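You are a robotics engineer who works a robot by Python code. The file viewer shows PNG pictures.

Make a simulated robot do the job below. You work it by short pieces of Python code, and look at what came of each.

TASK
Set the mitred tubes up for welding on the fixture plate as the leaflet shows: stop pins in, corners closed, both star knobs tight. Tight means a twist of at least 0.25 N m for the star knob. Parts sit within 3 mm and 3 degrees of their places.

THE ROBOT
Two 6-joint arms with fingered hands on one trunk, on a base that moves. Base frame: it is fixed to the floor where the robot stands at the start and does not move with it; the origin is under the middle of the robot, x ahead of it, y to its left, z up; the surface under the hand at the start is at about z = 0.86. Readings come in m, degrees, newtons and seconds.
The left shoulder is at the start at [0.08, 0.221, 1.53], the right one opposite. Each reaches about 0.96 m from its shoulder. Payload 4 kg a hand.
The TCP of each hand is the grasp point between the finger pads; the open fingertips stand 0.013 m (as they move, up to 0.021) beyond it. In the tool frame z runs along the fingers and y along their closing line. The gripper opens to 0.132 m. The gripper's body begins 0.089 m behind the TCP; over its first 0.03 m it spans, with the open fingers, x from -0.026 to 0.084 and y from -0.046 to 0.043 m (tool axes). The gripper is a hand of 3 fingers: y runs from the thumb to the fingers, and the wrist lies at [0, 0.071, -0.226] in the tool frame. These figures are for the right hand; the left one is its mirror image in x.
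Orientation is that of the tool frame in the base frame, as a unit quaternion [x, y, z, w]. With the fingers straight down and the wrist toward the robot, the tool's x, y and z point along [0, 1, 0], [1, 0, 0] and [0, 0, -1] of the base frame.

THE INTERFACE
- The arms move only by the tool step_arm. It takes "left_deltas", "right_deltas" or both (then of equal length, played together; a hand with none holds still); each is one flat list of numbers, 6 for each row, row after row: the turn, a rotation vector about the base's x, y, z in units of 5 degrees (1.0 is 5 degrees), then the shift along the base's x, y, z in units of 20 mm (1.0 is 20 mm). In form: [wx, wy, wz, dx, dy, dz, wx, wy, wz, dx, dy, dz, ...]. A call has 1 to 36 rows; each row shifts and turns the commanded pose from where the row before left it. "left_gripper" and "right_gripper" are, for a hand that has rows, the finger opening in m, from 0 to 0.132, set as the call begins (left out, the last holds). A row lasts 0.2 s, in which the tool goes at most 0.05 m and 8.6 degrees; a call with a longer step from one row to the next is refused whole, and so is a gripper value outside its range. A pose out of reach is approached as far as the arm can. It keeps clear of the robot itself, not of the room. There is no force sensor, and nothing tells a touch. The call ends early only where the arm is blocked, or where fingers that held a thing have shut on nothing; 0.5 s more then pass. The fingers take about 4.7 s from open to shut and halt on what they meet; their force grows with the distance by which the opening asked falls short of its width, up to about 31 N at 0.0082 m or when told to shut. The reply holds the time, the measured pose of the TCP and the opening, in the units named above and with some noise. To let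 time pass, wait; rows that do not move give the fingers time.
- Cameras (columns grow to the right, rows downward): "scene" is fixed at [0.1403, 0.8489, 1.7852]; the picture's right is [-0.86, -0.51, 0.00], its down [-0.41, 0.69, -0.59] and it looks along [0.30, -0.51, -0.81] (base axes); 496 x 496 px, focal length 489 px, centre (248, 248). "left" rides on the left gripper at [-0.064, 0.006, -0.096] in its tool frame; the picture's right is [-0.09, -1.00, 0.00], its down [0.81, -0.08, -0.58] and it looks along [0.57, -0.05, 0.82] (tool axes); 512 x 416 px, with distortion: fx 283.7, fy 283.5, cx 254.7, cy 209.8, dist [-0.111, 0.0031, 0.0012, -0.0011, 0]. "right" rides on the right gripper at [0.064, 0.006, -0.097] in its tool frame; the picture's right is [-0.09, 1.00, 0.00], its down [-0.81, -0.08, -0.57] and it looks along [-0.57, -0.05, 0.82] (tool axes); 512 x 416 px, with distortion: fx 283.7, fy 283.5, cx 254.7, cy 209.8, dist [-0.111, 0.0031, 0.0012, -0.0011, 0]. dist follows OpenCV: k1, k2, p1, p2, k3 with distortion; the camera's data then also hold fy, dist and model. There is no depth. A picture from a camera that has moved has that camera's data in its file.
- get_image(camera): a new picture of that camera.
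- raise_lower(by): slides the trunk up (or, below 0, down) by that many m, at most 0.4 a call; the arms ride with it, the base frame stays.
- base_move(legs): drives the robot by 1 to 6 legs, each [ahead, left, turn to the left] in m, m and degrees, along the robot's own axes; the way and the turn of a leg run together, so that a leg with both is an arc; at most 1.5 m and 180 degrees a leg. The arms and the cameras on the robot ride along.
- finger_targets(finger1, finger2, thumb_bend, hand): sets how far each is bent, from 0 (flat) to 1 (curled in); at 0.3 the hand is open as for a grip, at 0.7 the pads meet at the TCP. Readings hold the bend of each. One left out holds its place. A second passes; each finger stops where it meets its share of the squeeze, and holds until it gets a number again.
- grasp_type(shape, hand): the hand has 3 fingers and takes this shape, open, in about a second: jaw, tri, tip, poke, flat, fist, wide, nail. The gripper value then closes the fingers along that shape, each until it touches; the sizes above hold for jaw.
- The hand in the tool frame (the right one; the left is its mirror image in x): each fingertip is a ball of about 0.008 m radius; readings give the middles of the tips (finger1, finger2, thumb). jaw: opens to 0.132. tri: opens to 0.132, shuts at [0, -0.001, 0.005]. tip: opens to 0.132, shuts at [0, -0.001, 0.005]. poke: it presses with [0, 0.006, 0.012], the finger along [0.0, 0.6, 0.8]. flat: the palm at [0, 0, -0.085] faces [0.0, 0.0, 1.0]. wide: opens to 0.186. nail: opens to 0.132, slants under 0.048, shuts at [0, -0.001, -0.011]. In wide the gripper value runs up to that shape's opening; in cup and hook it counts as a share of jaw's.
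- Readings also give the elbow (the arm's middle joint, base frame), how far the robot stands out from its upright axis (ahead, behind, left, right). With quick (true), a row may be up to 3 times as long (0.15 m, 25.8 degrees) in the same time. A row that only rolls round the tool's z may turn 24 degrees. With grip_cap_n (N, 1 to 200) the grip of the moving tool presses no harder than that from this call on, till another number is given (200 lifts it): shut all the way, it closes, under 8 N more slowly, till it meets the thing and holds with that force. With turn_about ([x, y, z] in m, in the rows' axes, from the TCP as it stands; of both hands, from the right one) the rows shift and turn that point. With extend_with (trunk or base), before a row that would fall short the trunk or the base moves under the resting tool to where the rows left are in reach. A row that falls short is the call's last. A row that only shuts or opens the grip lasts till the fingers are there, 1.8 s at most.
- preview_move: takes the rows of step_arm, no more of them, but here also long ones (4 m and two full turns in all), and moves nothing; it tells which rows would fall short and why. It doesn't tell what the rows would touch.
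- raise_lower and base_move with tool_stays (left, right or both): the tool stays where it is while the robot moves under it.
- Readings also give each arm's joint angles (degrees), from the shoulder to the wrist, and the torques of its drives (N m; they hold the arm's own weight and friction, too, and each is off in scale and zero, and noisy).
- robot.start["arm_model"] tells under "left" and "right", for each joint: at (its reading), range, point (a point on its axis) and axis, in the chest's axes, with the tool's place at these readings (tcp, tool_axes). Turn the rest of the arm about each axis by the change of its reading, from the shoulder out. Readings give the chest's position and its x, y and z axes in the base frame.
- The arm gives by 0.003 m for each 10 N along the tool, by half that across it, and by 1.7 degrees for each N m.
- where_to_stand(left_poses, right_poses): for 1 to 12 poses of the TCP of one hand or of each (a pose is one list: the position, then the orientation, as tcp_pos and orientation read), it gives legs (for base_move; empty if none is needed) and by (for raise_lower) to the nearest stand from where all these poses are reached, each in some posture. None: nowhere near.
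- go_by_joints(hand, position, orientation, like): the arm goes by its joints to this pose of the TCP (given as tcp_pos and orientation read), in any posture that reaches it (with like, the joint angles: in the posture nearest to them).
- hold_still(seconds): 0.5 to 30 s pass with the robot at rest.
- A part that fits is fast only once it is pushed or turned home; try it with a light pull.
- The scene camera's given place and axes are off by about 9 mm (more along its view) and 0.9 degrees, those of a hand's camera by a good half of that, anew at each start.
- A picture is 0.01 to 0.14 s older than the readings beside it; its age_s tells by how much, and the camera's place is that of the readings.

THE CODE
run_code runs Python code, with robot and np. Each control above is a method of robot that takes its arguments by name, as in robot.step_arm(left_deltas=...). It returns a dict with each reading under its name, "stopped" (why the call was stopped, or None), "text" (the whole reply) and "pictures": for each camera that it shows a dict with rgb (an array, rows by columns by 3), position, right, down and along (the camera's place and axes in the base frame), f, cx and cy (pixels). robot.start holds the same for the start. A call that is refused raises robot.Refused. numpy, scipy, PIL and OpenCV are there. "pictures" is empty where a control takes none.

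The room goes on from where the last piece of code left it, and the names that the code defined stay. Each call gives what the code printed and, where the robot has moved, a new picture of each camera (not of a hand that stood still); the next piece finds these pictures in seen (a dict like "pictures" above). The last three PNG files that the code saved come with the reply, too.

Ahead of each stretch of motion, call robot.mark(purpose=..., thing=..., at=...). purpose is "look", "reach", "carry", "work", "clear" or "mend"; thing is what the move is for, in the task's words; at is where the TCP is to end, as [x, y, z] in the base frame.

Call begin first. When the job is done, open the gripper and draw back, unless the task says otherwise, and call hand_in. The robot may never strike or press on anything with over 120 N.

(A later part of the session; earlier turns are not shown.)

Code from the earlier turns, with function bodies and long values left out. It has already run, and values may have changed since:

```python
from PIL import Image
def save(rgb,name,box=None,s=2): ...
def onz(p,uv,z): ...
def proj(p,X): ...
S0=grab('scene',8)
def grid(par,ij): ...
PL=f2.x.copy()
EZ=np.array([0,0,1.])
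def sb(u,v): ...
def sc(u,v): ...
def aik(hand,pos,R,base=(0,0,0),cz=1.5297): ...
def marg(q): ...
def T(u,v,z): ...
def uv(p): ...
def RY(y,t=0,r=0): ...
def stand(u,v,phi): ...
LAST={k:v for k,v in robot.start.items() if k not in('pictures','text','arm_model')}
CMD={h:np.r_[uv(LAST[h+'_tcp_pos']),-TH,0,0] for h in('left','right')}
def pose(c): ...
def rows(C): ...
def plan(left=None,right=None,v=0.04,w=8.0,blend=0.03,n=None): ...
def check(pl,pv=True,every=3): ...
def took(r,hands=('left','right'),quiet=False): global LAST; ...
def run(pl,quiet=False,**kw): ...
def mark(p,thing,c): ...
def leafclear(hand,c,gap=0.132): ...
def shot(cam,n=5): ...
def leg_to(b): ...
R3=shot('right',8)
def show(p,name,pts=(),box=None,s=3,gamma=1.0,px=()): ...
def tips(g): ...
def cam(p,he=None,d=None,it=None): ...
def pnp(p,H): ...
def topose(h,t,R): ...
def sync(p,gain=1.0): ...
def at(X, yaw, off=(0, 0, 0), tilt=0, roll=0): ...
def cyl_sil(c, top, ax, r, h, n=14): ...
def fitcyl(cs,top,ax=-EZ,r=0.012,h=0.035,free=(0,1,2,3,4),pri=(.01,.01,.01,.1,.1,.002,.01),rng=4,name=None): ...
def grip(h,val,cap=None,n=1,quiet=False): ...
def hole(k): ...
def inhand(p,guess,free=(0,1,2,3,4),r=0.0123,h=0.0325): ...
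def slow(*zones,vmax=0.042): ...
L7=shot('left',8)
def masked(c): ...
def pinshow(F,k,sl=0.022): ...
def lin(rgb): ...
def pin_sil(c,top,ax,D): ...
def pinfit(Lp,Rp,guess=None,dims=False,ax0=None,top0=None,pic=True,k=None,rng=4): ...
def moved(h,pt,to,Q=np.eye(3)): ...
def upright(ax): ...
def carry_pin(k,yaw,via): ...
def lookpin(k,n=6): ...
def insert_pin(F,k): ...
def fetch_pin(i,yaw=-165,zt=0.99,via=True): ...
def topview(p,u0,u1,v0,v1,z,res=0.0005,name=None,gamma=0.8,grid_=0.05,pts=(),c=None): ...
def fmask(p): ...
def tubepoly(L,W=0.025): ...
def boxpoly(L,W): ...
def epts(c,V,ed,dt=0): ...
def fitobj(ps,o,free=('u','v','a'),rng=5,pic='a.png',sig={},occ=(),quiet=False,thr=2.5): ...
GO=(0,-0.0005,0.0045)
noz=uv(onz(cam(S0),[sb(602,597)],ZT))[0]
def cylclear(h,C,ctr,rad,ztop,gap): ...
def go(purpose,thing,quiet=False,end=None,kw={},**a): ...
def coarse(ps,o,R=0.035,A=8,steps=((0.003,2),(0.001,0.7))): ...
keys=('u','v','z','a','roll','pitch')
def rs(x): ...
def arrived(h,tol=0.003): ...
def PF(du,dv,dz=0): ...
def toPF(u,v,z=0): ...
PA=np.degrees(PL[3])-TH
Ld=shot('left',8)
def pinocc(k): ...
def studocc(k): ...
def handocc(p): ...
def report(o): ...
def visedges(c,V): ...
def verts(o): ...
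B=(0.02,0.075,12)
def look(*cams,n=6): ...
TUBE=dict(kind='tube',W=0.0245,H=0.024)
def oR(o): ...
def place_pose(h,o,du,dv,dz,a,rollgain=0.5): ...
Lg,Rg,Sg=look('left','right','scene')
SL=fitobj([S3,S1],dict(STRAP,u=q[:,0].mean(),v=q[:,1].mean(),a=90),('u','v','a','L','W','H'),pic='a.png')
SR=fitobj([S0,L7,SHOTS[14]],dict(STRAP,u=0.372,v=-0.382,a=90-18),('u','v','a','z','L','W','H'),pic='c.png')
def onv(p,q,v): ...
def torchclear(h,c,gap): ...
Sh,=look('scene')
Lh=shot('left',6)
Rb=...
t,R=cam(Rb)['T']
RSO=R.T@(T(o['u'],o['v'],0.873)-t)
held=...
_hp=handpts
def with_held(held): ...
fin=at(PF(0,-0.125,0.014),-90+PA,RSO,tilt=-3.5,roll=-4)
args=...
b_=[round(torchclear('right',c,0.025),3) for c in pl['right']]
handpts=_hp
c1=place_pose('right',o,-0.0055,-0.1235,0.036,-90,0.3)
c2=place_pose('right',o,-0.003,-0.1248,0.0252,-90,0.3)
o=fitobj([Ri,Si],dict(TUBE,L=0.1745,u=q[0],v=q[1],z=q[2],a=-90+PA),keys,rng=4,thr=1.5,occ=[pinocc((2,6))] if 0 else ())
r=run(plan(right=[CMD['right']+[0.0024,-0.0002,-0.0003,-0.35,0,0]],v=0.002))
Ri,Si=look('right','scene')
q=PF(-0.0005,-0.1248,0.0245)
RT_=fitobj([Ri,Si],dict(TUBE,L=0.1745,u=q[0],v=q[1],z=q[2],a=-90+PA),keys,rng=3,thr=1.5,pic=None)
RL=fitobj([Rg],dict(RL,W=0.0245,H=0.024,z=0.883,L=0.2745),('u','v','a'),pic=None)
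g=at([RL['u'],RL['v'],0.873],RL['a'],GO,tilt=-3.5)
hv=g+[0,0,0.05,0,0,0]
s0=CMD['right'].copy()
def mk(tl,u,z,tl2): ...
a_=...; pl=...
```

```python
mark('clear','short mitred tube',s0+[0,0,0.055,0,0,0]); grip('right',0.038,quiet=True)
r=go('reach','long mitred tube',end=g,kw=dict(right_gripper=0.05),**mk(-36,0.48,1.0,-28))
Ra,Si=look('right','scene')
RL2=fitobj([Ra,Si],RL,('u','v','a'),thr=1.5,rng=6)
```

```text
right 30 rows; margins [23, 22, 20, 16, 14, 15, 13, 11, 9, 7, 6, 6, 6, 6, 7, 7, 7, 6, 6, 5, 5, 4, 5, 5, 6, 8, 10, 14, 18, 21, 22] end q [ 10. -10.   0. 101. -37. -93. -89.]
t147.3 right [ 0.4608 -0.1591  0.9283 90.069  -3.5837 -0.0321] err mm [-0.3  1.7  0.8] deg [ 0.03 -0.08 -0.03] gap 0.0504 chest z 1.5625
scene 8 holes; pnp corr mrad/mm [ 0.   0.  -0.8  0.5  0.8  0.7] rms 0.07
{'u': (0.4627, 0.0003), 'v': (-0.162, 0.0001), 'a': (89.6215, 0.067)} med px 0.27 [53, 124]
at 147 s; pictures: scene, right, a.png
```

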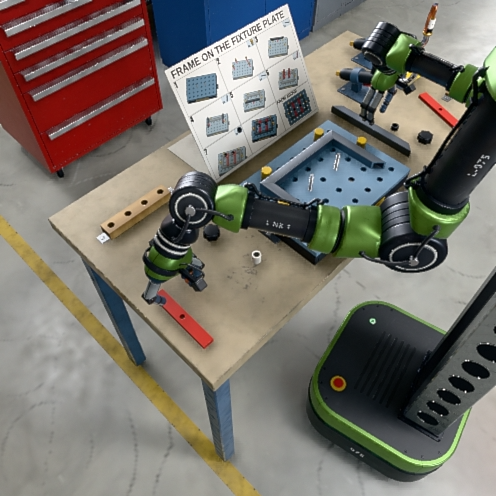

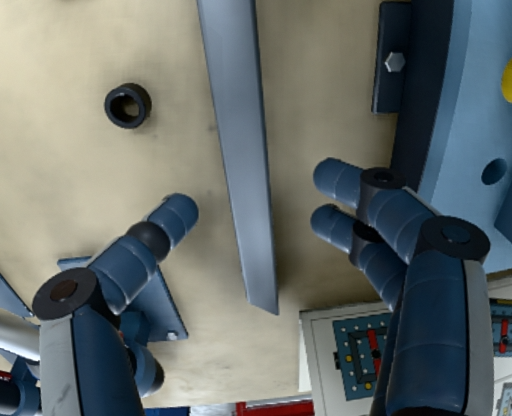

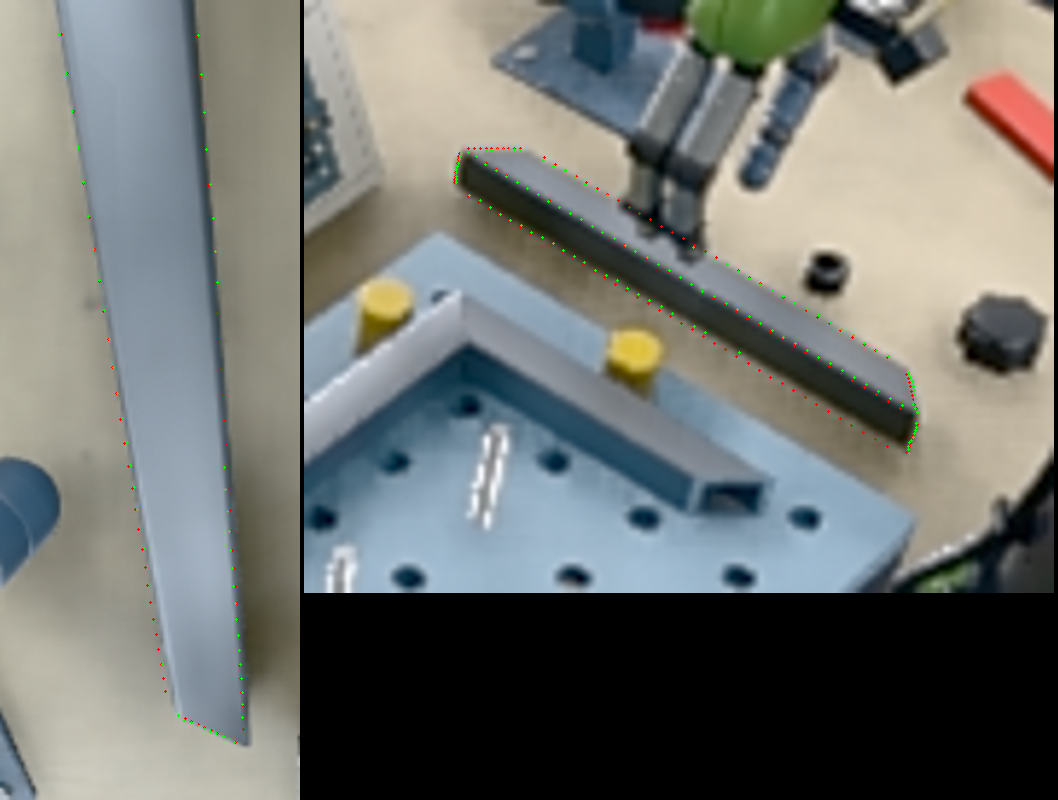

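```python
sync(Ra,0.7)
g=at([0.462,-0.1613,0.873],90.2,GO,tilt=-3.5)
r=go('reach','long mitred tube',right=[g+[0,0,0.025,0,0,0],g],v=0.012,blend=0.012)
Ra=shot('right',5); o=fitobj([Ra],RL2,('u','v','a'),pic=None,thr=1.5)
if arrived('right') and abs(o['v']-g[1])<0.0025:
    r=grip('right',0.0,200); Rb=shot('right',5); o=fitobj([Rb],RL2,('u','v','a'),thr=1.5)
```

```text
sync right [ 0.6  1.2 -0. ] [ 0.03 -0.04 -0.07]
right 6 rows; margins [22, 22, 24, 25, 27, 28, 29] end q [ 10.  -9.   0.  92. -37. -86. -84.]
t148.9 right [ 0.4604 -0.1614  0.8767 90.069  -3.5837 -0.0321] err mm [-1.6 -0.3 -0.8] deg [-0.13 -0.08 -0.03] gap 0.0504 chest z 1.5625
{'u': (0.4642, 0.0004), 'v': (-0.1621, 0.0), 'a': (90.493, 0.0472)} med px 0.24 [58]
t151.2 right [ 0.4609 -0.1609  0.8765 89.9546 -3.697  -0.0147] err mm [-1.1  0.2 -1. ] deg [-0.25 -0.2  -0.01] gap 0.0224 chest z 1.5624
[[0.0125, 0.0166, 0.005], [-0.0122, 0.0172, 0.005], [0.0002, -0.0187, 0.0021]] [0.65, 0.65, 0.63] [0.7, 5.34, -2.93, 5.65, -0.04, 0.16, -0.31]
{'u': (0.4645, 0.0004), 'v': (-0.1617, 0.0001), 'a': (90.3671, 0.0546)} med px 0.29 [51]
at 151 s; pictures: scene, right, a.png
```

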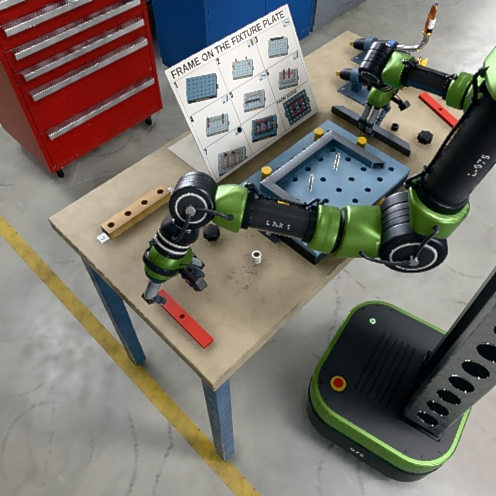

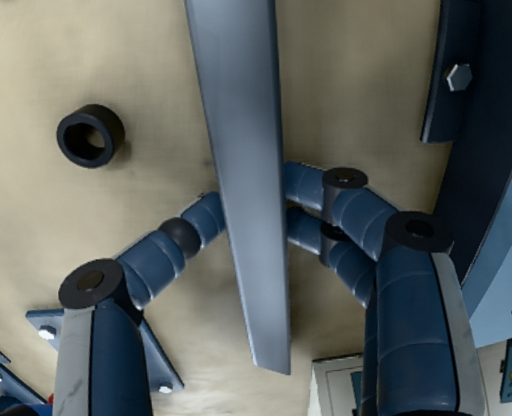

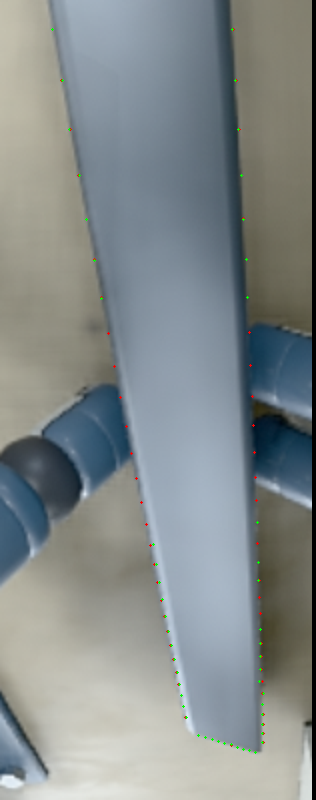

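```python
sync(Rb,0.6)
s0=CMD['right'].copy()
fin=at(PF(-0.075,0,0.014),180+PA,(-0.0015,-0.0005,0.0045),tilt=-3.5); hv=fin+[-0.009,0,0.011,0,0,0]
r=go('carry','long mitred tube',end=fin,right=[np.r_[s0[:2],1.005],np.r_[hv[:2]-[0.004,0],1.005,hv[3:]],hv],v=slow((s0,0.0,0.01),(hv,0.01,0.009),vmax=0.033),blend=[0.03,0.025])
Ri,Si=look('right','scene')
q=PF(-0.084,0,0.0355)
o=fitobj([Ri,Si],dict(TUBE,L=0.2745,u=q[0],v=q[1],z=q[2],a=180+PA),keys,rng=5,thr=1.5); report(o)
```

```text
sync right [-0.1 -0.9 -1.7] [-0.23 -0.15 -0.01]
right 22 rows; margins [29, 28, 27, 24, 20, 16, 13, 14, 16, 14, 13, 12, 12, 11, 11, 12, 12, 14, 18, 21, 23, 24, 25] end q [ -49.  -17.    0.  110.  -33.  -75. -115.]
t156.0 right [  0.3288   0.1177   0.939  180.5905  -3.3664  -0.1829] err mm [0.4 1.2 0.3] deg [ 0.15  0.13 -0.18] gap 0.0224 chest z 1.5625
right 3 holes; pnp corr mrad/mm [-0.4  1.4  2.1 -0.   0.3 -0.3] rms 0.01
{'u': (0.3289, 0.0001), 'v': (0.1182, 0.0006), 'z': (0.9467, 0.0002), 'a': (180.8926, 0.0469), 'roll': (-2.0248, 0.9586), 'pitch': (-0.4332, 0.1607)} med px 0.26 [54, 96]
plate frame mm [-83.8   0.2  37.5] a 180.46 pitch -0.43 roll -2.02
at 156 s; pictures: scene, right, a.png
```

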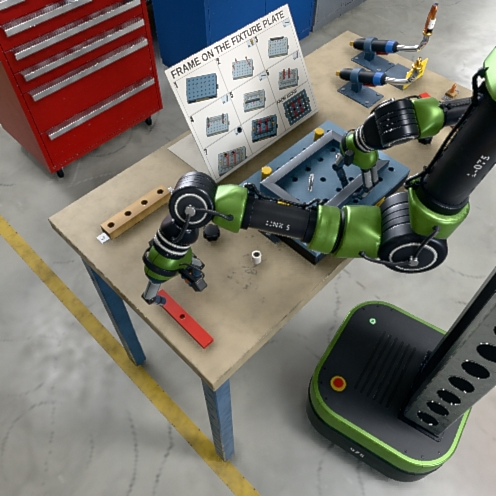

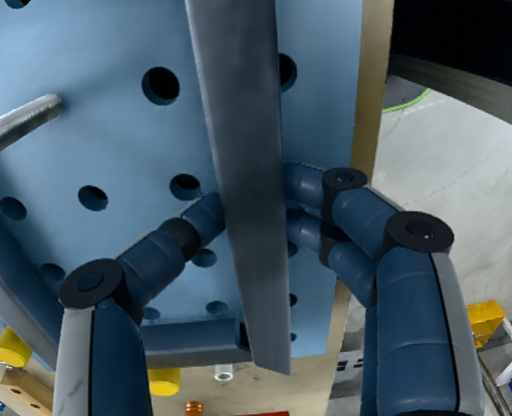

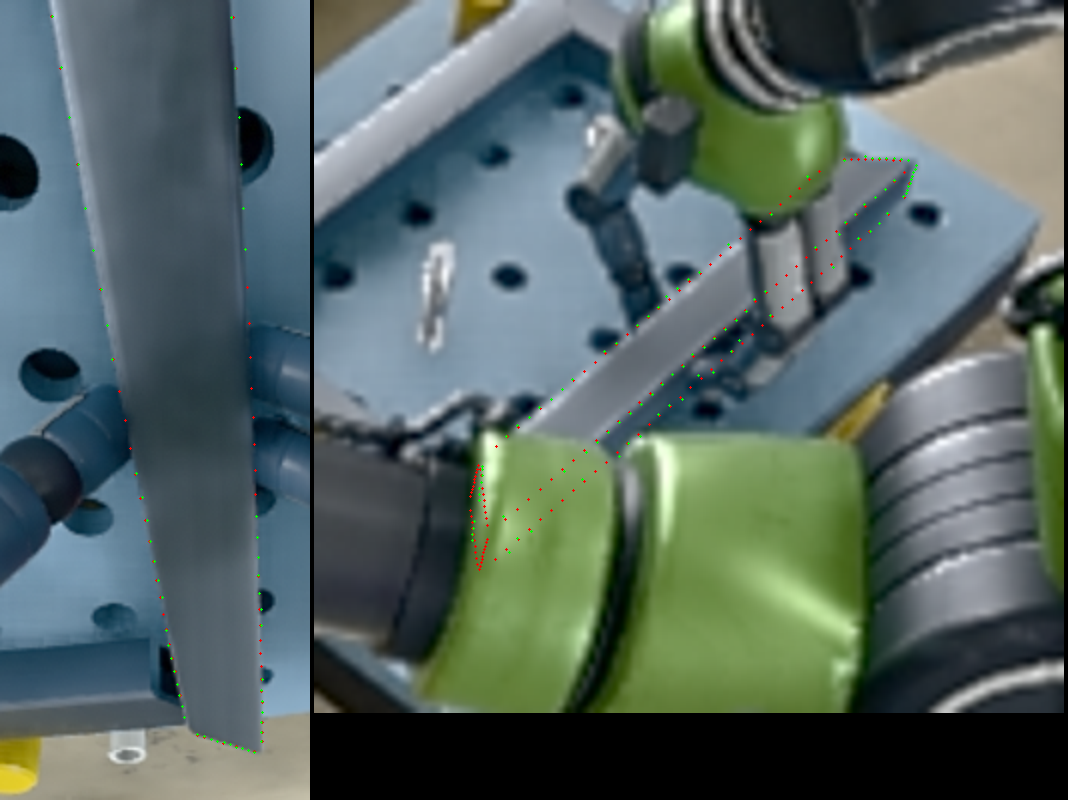

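```python
print(LAST['right_joint torques'])
c1=place_pose('right',o,-0.0805,0,0.0255,180,0.3); c2=place_pose('right',o,-0.0743,0,0.0247,180,0.3); print(c1,c2)
mark('work','long mitred tube',c2)
r=run(plan(right=[c1,c2],v=0.004,w=2,blend=0.002)); print(r['right_joint torques'])
Ri,Si=look('right','scene')
q=PF(-0.075,0,0.0245)
FT=fitobj([Ri,Si],dict(TUBE,L=0.2745,u=q[0],v=q[1],z=q[2],a=180+PA),keys,rng=4,thr=1.5); report(FT)
save(Si['rgb'],'b.png',(250,115,410,215),8)
show(Ri,'c.png',(),(140,290,320,410),6,0.7)
```

```text
[0.86, 2.45, -3.78, 7.35, -0.38, 0.59, -0.08]
[  0.3316   0.1162   0.9266 179.9537  -4.1039   0.4392] [  0.3378   0.1163   0.9258 179.9537  -4.1039   0.4392]
t157.7 right [  0.3362   0.1175   0.927  180.0897  -3.7901   0.3725] err mm [-1.6  1.2  1.2] deg [ 0.14  0.31 -0.07] gap 0.022 chest z 1.5625
[0.89, 4.41, -2.99, 7.65, -0.43, 0.58, -0.25]
right 6 holes; pnp corr mrad/mm [ 0.2 -0.1  0.   0.5  0.3 -0.4] rms 0.14
{'u': (0.3381, 0.0001), 'v': (0.1128, 0.0012), 'z': (0.9336, 0.0003), 'a': (180.3163, 0.0431), 'roll': (-4.4918, 1.1539), 'pitch': (-1.2357, 0.2538)} med px 0.3 [47, 94]
plate frame mm [-74.6  -5.2  24.4] a 179.88 pitch -1.24 roll -4.49
at 158 s; pictures: scene, right, a.png, b.png, c.png
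```

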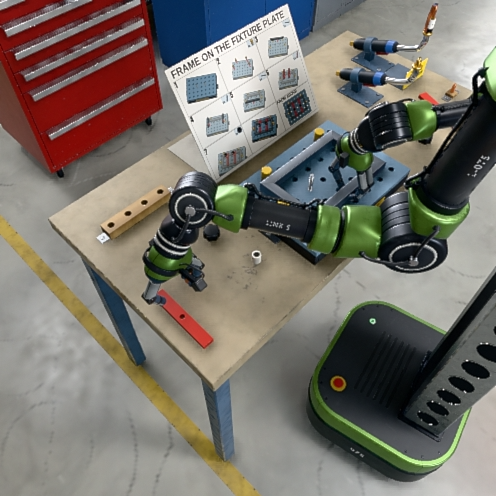

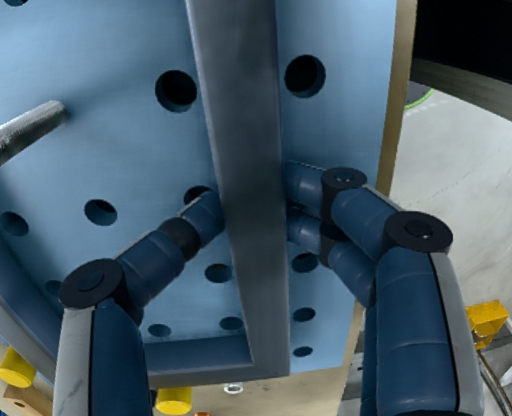

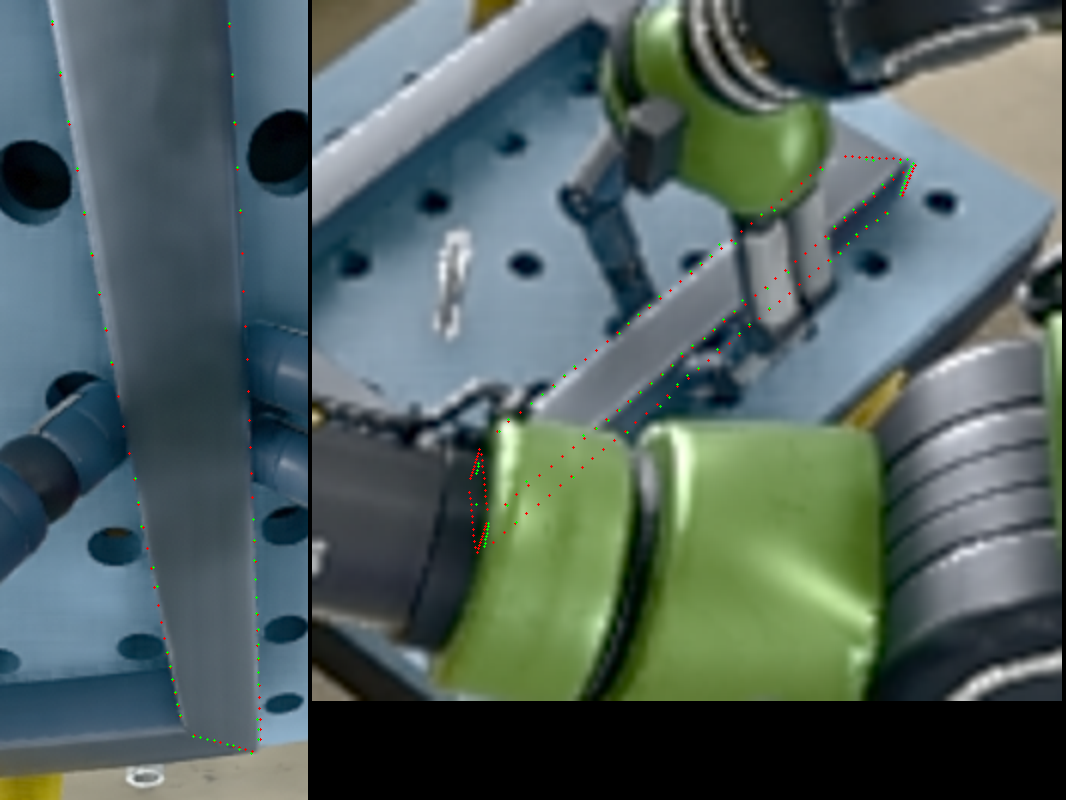

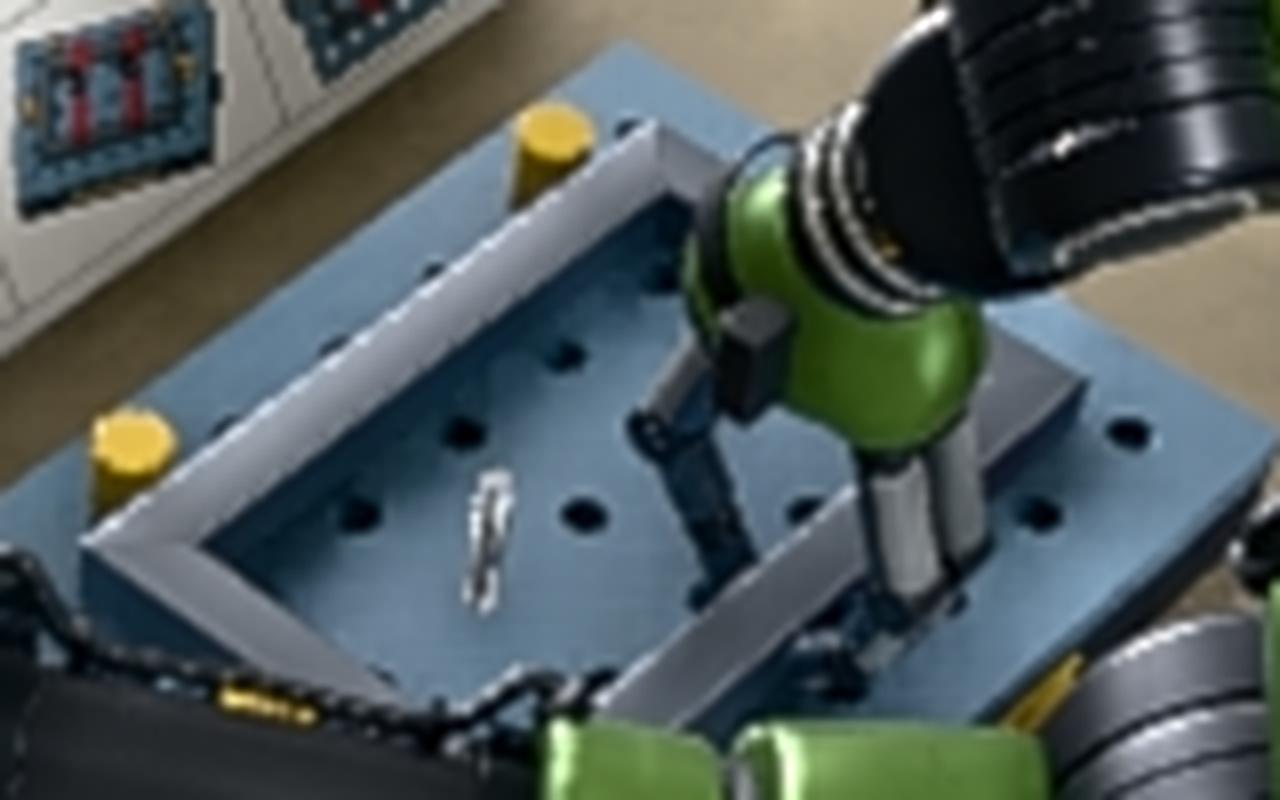

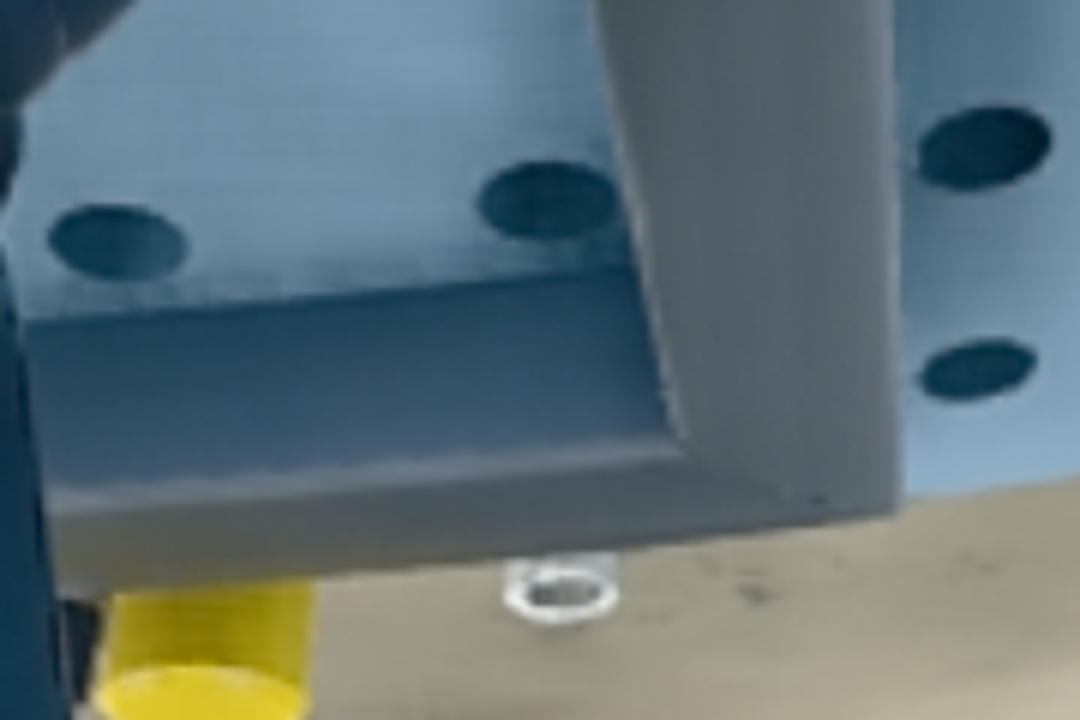

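```python
STRAP=dict(kind='box',L=0.166,W=0.026,H=0.010,z=0.869)
SL=fitobj([Lh],dict(SL,**STRAP),('u','v','a','W'),pic='a.png')
SR=fitobj([Sh],dict(SR,**STRAP),('u','v','a'),pic='b.png')
s0=CMD['right'].copy()
gR=at([SR['u'],SR['v'],0.8675],SR['a']-180,GO,tilt=-2.5); hvR=gR+[0,0,0.05,0,0,0]
gL=at([SL['u'],SL['v'],0.8675],SL['a']-180,GO,tilt=-2.5); hvL=gL+[0,0,0.05,0,0,0]
def mk(u3,z3,y3): return dict(right=[np.r_[s0[:2],1.0,178],np.r_[0.37,0.08,1.015,100,-12,0],np.r_[0.41,0.0,1.015,25,-38,0],np.r_[0.37,-0.11,1.01,-50,-30,0],np.r_[u3,-0.26,z3,y3,-16,0],np.r_[gR[0]-0.01,gR[1],0.97,gR[3:]+[0,-5,0]],hvR],v=slow((s0,0.01,0.014),(hvR,0,0.015),vmax=0.04),w=8.4,blend=[0.02,0.1,0.1,0.1,0.1,0.03])
for a_ in [(0.30,1.0,-100),(0.30,1.0,-115),(0.28,1.0,-110),(0.31,0.99,-105)]:
    pl=plan(**mk(*a_)); print(a_); check(pl,False); print(np.round([torchclear('right',c,0.05) for c in pl['right']][25:],3),[cylclear('right',pl['right'],hole(k),0.0125,0.943,0.05) for k in((2,6),(0,5))],[cylclear('right',pl['right'],hole(k),0.005,0.965,0.05) for k in((2,2),(2,4))])
print(np.round(aik('right',*pose(gR),LAST['robot x, y, heading'],1.562)),torchclear('right',gR,0.045))
```

```text
{'u': (0.3882, 0.0002), 'v': (0.6075, 0.0001), 'a': (89.4995, 0.0883), 'W': (0.0271, 0.0001)} med px 0.1 [54]
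{'u': (0.3746, 0.0004), 'v': (-0.3792, 0.0003), 'a': (70.9023, 0.3355)} med px 0.12 [100]
(0.3, 1.0, -100)
right 43 rows; margins [28, 27, 25, 21, 16, 17, 17, 15, 10, 7, 3, 0, -2, -4, -5, -6, -5, -4, -2, 0, 2, 5, 7, 6, 6, 6, 5, 5, 5, 5, 5, 5, 5, 4, 4, 5, 4, 1, 0, -2, -1, 0, 2, 3] end q [  69.    0.    0.   90.   32. -112.   59.]
[0.204 0.188 0.173 0.157 0.142 0.127 0.113 0.1   0.085 0.073 0.071 0.076 0.048 0.033 0.046 0.043 0.051 0.054 0.055] [np.float64(0.046), np.float64(0.101)] [np.float64(0.035), np.float64(0.032)]
(0.3, 1.0, -115)
right 45 rows; margins [28, 27, 25, 21, 16, 16, 17, 15, 11, 7, 3, 0, -1, -4, -5, -6, -5, -4, -3, 0, 1, 4, 6, 7, 6, 6, 6, 5, 5, 5, 5, 5, 5, 5, 5, 5, 5, 5, 6, 6, 3, 0, -1, 0, 2, 3] end q [  69.    0.    0.   90.   32. -112.   59.]
[0.209 0.193 0.178 0.163 0.148 0.133 0.12  0.108 0.098 0.084 0.075 0.074 0.079 0.06  0.041 0.039 0.047 0.042 0.051 0.054 0.055] [np.float64(0.046), np.float64(0.101)] [np.float64(0.035), np.float64(0.032)]
(0.28, 1.0, -110)
right 45 rows; margins [28, 27, 25, 21, 16, 16, 17, 15, 11, 7, 4, 0, -1, -3, -5, -6, -6, -5, -3, -1, 1, 4, 6, 7, 6, 6, 6, 5, 5, 5, 5, 5, 5, 4, 4, 4, 4, 4, 5, 3, 0, 0, -1, 0, 2, 3] end q [  69.    0.    0.   90.   32. -112.   59.]
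[0.209 0.196 0.181 0.166 0.151 0.136 0.123 0.111 0.101 0.088 0.081 0.082 0.089 0.069 0.051 0.047 0.054 0.045 0.051 0.054 0.055] [np.float64(0.046), np.float64(0.101)] [np.float64(0.035), np.float64(0.032)]
(0.31, 0.99, -105)
right 44 rows; margins [28, 27, 25, 21, 16, 16, 17, 15, 11, 7, 3, 0, -1, -3, -5, -6, -5, -4, -3, 0, 1, 4, 6, 7, 6, 6, 6, 5, 5, 5, 5, 5, 5, 5, 5, 6, 7, 6, 4, 1, 0, -1, 0, 2, 3] end q [  69.    0.    0.   90.   32. -112.   59.]
[0.209 0.195 0.179 0.164 0.149 0.134 0.119 0.106 0.094 0.078 0.068 0.067 0.065 0.036 0.025 0.044 0.042 0.051 0.054 0.055] [np.float64(0.046), np.float64(0.101)] [np.float64(0.035), np.float64(0.032)]
[  69.    2.    0.   80.   30. -105.   54.] 0.0629841325454579
at 158 s; pictures: a.png, b.png
```

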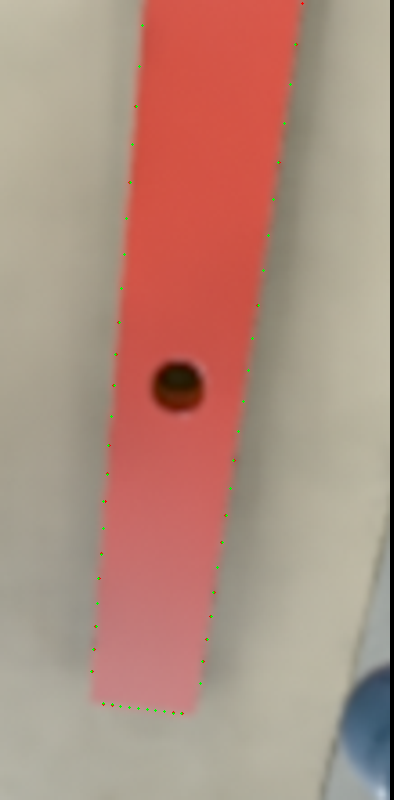

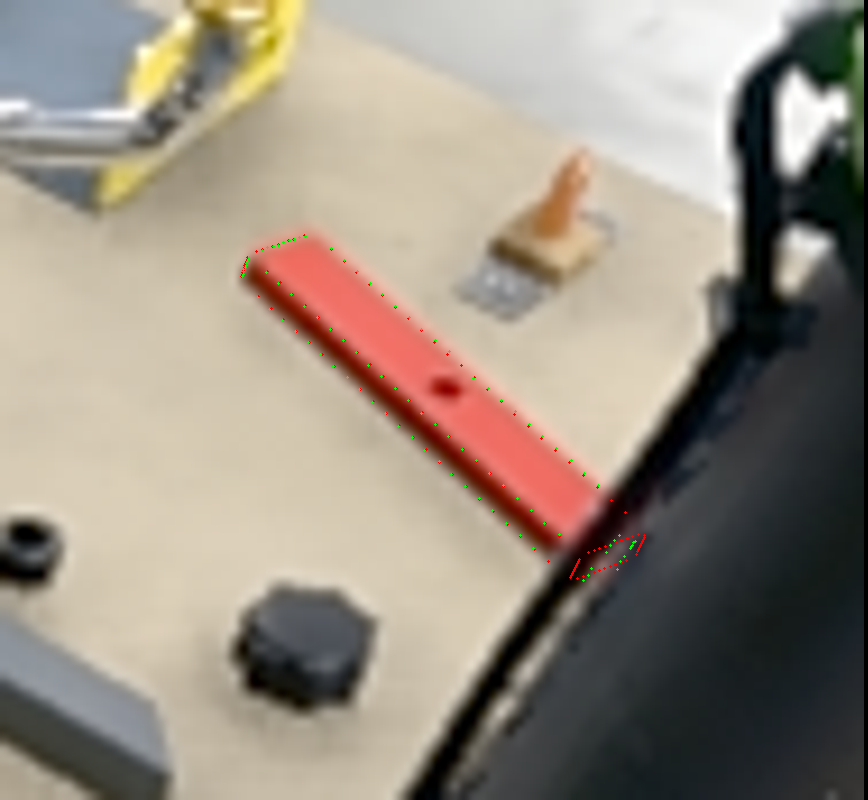

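```python
args=dict(right=[np.r_[s0[:2],1.0,178],np.r_[0.37,0.08,1.018,100,-27,0],np.r_[0.41,0.0,1.015,25,-40,0],np.r_[0.37,-0.11,1.01,-50,-30,0],np.r_[0.285,-0.26,0.99,-106,-17,0],np.r_[gR[0]-0.015,gR[1],0.965,gR[3:]+[0,-9,0]],hvR],left=[hvL],v=slow((s0,0.01,0.014),(hvR,0,0.015),vmax=0.04),w=10.8,blend=[0.02,0.1,0.1,0.1,0.1,0.03])
sync(Lh,0.7)
pl=plan(**args); check(pl,False); tc=min(torchclear('right',c,0.05) for c in pl['right']); print(tc,[cylclear('right',pl['right'],hole(k),0.005,0.965,0.05) for k in((2,2),(2,4))],cylclear('left',[hvL,gL],noz,0.014,0.94,0.05))
pv=robot.preview_move(**{h+'_deltas':rows(C[:37]) for h,C in pl.items()})['text']; print(pv)
if tc>0.035 and len(pl['right'])<=37 and 'every row is in reach' in pv:
    mark('clear','long mitred tube',s0+[0,0,0.07,0,0,0]); grip('right',0.038,quiet=True)
    Rfr,=look('right')
    r=go('reach','clamp straps',end=gR,kw=dict(right_gripper=0.045,left_gripper=0.045,quick=True),**args)
    Ra=shot('right',6); La=shot('left',6); Sj,=look('scene',n=10)
    save(Sj['rgb'],'b.png',(250,115,410,245),8)
```

```text
sync left [ 2.1  1.3 -0.9] [0.26 0.18 0.08]
left 37 rows; margins [36, 36, 37, 37, 37, 37, 37, 37, 36, 36, 36, 36, 36, 35, 35, 35, 35, 35, 35, 34, 34, 34, 34, 34, 33, 33, 33, 33, 33, 32, 32, 32, 32, 32, 31, 31, 31, 31] end q [  22.    5.    0.   85.  -32.  -69. -119.]
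right 37 rows; margins [28, 27, 25, 21, 16, 17, 17, 13, 9, 6, 4, 3, 3, 3, 4, 5, 8, 7, 7, 6, 6, 5, 5, 5, 5, 5, 5, 5, 5, 5, 6, 5, 2, 1, 1, 1, 2, 3] end q [  69.    0.    0.   90.   32. -112.   59.]
0.037519512967395 [np.float64(0.035), np.float64(0.032)] 0.028
right hand would fall short: row 29, 30, 31, 32, 33, 34, 35, 36 (row 29: the arm would meet the robot's body; short by 0.034 m and 11.0 degrees; another posture of the arm reaches the last pose; with extend_with the robot looks for a place from which the rows are in reach)
left fingertips at the last pose, as now bent (base frame): [[0.499, 0.469, 0.918], [0.522, 0.463, 0.918], [0.527, 0.531, 0.916]]
right fingertips at the last pose, as now bent (base frame): [[0.272, -0.477, 0.925], [0.252, -0.465, 0.925], [0.281, -0.441, 0.925]]
at 158 s; pictures: scene
```

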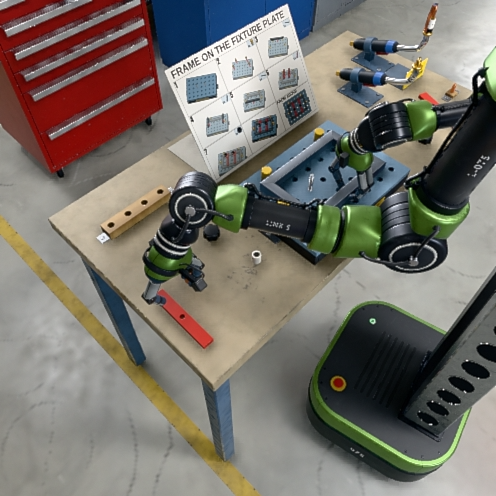

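```python
KL=uv(onz(cam(S0),[sb(686,402)],0.885))[0]; KR=uv(onz(cam(S0),[sc(727,626)],0.885))[0]; print(KL,KR)
for st in [(-0.08,0.1,5),(-0.12,0.11,0),(-0.15,0.11,0),(-0.18,0.11,0),(-0.15,0.08,6)]:
    b=stand(*st); print(st)
    for h,X in(('left',PF(0,.05,.05)),('left',PF(0,.05,.075)),('right',PF(0,-.05,.05)),('right',gR[:3]),('right',[KR[0],KR[1],0.88]),('left',gL[:3]),('left',[KL[0],KL[1],0.88])):
        print('     %-5s'%h,np.round(X,2),''.join('#' if marg(aik(h,T(*X),RY(y,-3),b,1.562))>0 else '.' for y in range(0,360,10)))
```

```text
[0.5036 0.4126 0.885 ] [ 0.3345 -0.2319  0.885 ]
(-0.08, 0.1, 5)
     left  [0.41 0.17 0.96] ....############.############.......
     left  [0.41 0.17 0.98] .....###########.###########........
     right [0.41 0.07 0.96] .........###########..###########...
     right [ 0.37 -0.38  0.87] ##############.#####################
     right [ 0.33 -0.23  0.88] ..##############.##############.....
     left  [0.39 0.61 0.87] ##....###############.##############
     left  [0.5  0.41 0.88] ........###########.###########.....
(-0.12, 0.11, 0)
     left  [0.41 0.17 0.96] ...#############.#############......
     left  [0.41 0.17 0.98] ....############.############.......
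     right [0.41 0.07 0.96] .......#############.#############..
     right [ 0.37 -0.38  0.87] ###############.################...#
     right [ 0.33 -0.23  0.88] .###############.###############....
     left  [0.39 0.61 0.87] .........############.#############.
     left  [0.5  0.41 0.88] ..........#########.#########.......
(-0.15, 0.11, 0)
     left  [0.41 0.17 0.96] ...#############.##############.....
     left  [0.41 0.17 0.98] ....############.############.......
     right [0.41 0.07 0.96] ......##############.##############.
     right [ 0.37 -0.38  0.87] ...############.###########.........
     right [ 0.33 -0.23  0.88] ################.###################
     left  [0.39 0.61 0.87] ...........##########.##########....
     left  [0.5  0.41 0.88] .............######.######..........
(-0.18, 0.11, 0)
     left  [0.41 0.17 0.96] ################.###################
     left  [0.41 0.17 0.98] ...#############.##############.....
     right [0.41 0.07 0.96] ####################.###############
     right [ 0.37 -0.38  0.87] ......#########.#########...........
     right [ 0.33 -0.23  0.88] ################.###################
     left  [0.39 0.61 0.87] ..............#######.#######.......
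     left  [0.5  0.41 0.88] .................##.##..............
(-0.15, 0.08, 6)
     left  [0.41 0.17 0.96] ..##############..##############....
     left  [0.41 0.17 0.98] ....############..############......
     right [0.41 0.07 0.96] .......#############.##############.
     right [ 0.37 -0.38  0.87] ###############.####################
     right [ 0.33 -0.23  0.88] .################.###############...
     left  [0.39 0.61 0.87] ...............######.#######.......
     left  [0.5  0.41 0.88] ................###.###.............
at 158 s; pictures: none, as the robot has not moved
```

```python
C_=(-0.145,0.11,0); b=stand(*C_)
up=np.r_[s0[:2],1.0,s0[3:]]; way=np.r_[0.335,0.06,1.005,130,-8,0]
for f_ in (0,0.5,1):
    bb=stand(*(np.array(B)*(1-f_)+np.array(C_)*f_)); print([np.round(aik(h,*pose(c),bb,1.562)) for h,c in(('left',CMD['left']),('right',way))])
print([np.round(aik(h,*pose(c),b,1.562)) for h,c in(('left',gL),('right',gR))])
mark('clear','long mitred tube',way); grip('right',0.038,quiet=True)
r=go(None,None,right=[up,way],v=slow((s0,0.01,0.014),vmax=0.035),blend=0.025,kw=dict(right_gripper=0.045))
Rfr,=look('right')
mark('reach','clamp straps',gR)
r=took(robot.base_move(legs=[leg_to(b)],tool_stays='both')); print(r['robot x, y, heading'],b)
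Sj,=look('scene',n=10)
save(Sj['rgb'],'b.png',(240,115,410,260),7)
```

```text
[array([  26.,    2.,    0.,   98.,  -27.,  -74., -125.]), array([ -40.,  -16.,    0.,  121.,  -33., -108.,  -87.])]
[array([  26.,    9.,    0.,   90.,  -29.,  -76., -119.]), array([ -32.,   -6.,    0.,  111.,  -33., -102., -100.])]
[array([  27.,   16.,    0.,   81.,  -31.,  -76., -113.]), array([ -28.,    7.,    0.,   97.,  -32.,  -95., -107.])]
[array([  25.,   23.,    0.,   50.,  -39.,  -61., -101.]), array([ 38.,  31.,   0.,  37.,  36., -84.,  62.])]
right 11 rows; margins [28, 27, 25, 21, 16, 15, 15, 15, 14, 11, 8, 7] end q [ -39.  -17.    0.  121.  -33. -108.  -88.]
t161.6 right [  0.3349   0.0609   1.0055 130.1605  -7.6191  -0.14  ] err mm [-0.1  0.9  0.5] deg [ 0.16  0.38 -0.14] gap 0.0447 chest z 1.5625
right 8 holes; pnp corr mrad/mm [ 1.5 -0.8  1.2 -0.5  0.1 -0.1] rms 0.04
t165.5 left [  0.3842   0.6074   0.983  -90.4408  -3.546    4.9488] err mm [-2.3  0.5 -1.4] deg [ 0.01 -0.17 -0.11] gap 0.0499 chest z 1.5628
t165.5 right [  0.3344   0.0612   1.0054 130.1597  -7.9537   0.2549] err mm [-0.6  1.2  0.4] deg [0.16 0.05 0.25] gap 0.0447 chest z 1.5628
[-0.1154, 0.1398, -13.7] (np.float64(-0.11470162189422797), np.float64(0.14131007725860728), np.float64(-13.748998547009274))
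at 165 s; pictures: scene, right, b.png
```

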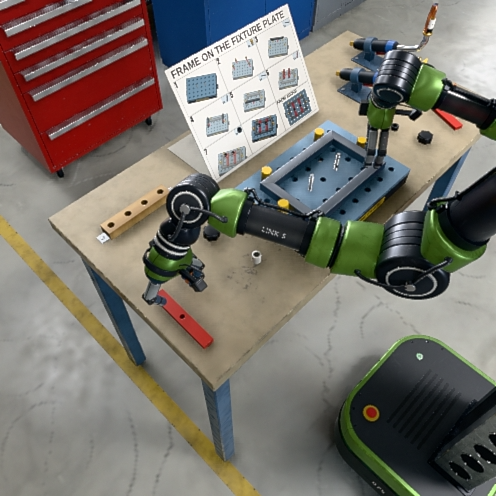

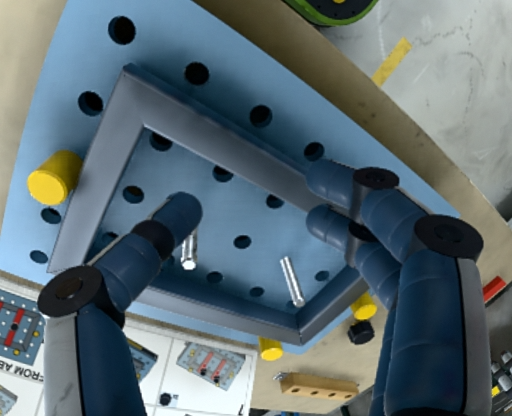

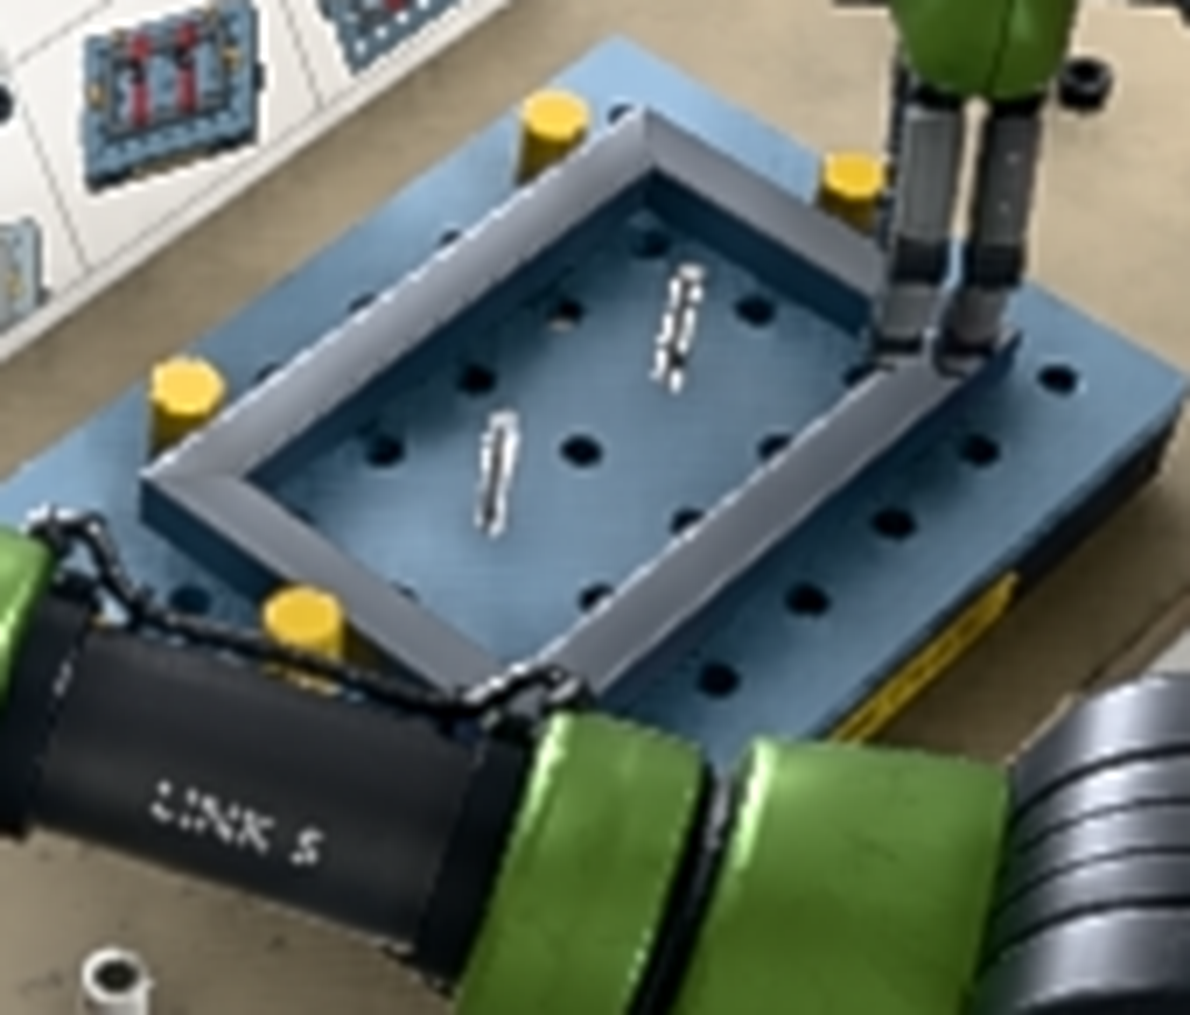

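```python
Rk,=look('right',n=12)
def frame_pts(z=0.024):
    o=[]
    for a,b_ in((0.0875,0.1375),(0.0625,0.1125)):
        cs=[(a,b_),(a,-b_),(-a,-b_),(-a,b_),(a,b_)]
        for p,q in zip(cs[:-1],cs[1:]): o+=[PF(*(np.array(p)+(np.array(q)-p)*t),z) for t in np.linspace(0,1,14)]
    return np.array(o)
def frameview(p,name,z=0.0235,extra=()):
    c=pnp(p,p['holes'])[0] if len(p['holes'])>=4 else cam(p)
    topview(p,0.295,0.535,-0.06,0.30,PL[2]+z,0.0003,name,0.75,0,[frame_pts()]+list(extra),c)
frameview(Rk,'a.png'); frameview(Sj,'b.png')
tiles=[]
for p,k in((Ld,(2,2)),(Lg,(2,2)),(L7,(2,4)),(Rk,(2,2)),(R3,(2,4))):
    c=pnp(p,p['holes'])[0] if len(p['holes'])>=4 else cam(p); base=grid(PL,[k])[0]; Q=proj(c,cyl_sil(c,base+EZ*0.055,-EZ,0.005,0.055)); q=Q.mean(0).astype(int); q[0]=max(q[0],60)
    show(c,'/tmp/t.bmp',(),(q[0]-60,q[1]-45,q[0]+60,q[1]+45),4,0.9,[Q]); tiles.append(np.array(Image.open('/tmp/t.bmp')))
Image.fromarray(np.vstack([np.hstack(tiles[:3]),np.hstack(tiles[3:]+[tiles[0]*0])])).save('c.png')
```

```text
right 7 holes; pnp corr mrad/mm [ 1.1 -0.6 -1.6 -0.7 -0.6  0.6] rms 0.05
at 165 s; pictures: a.png, b.png, c.png
```

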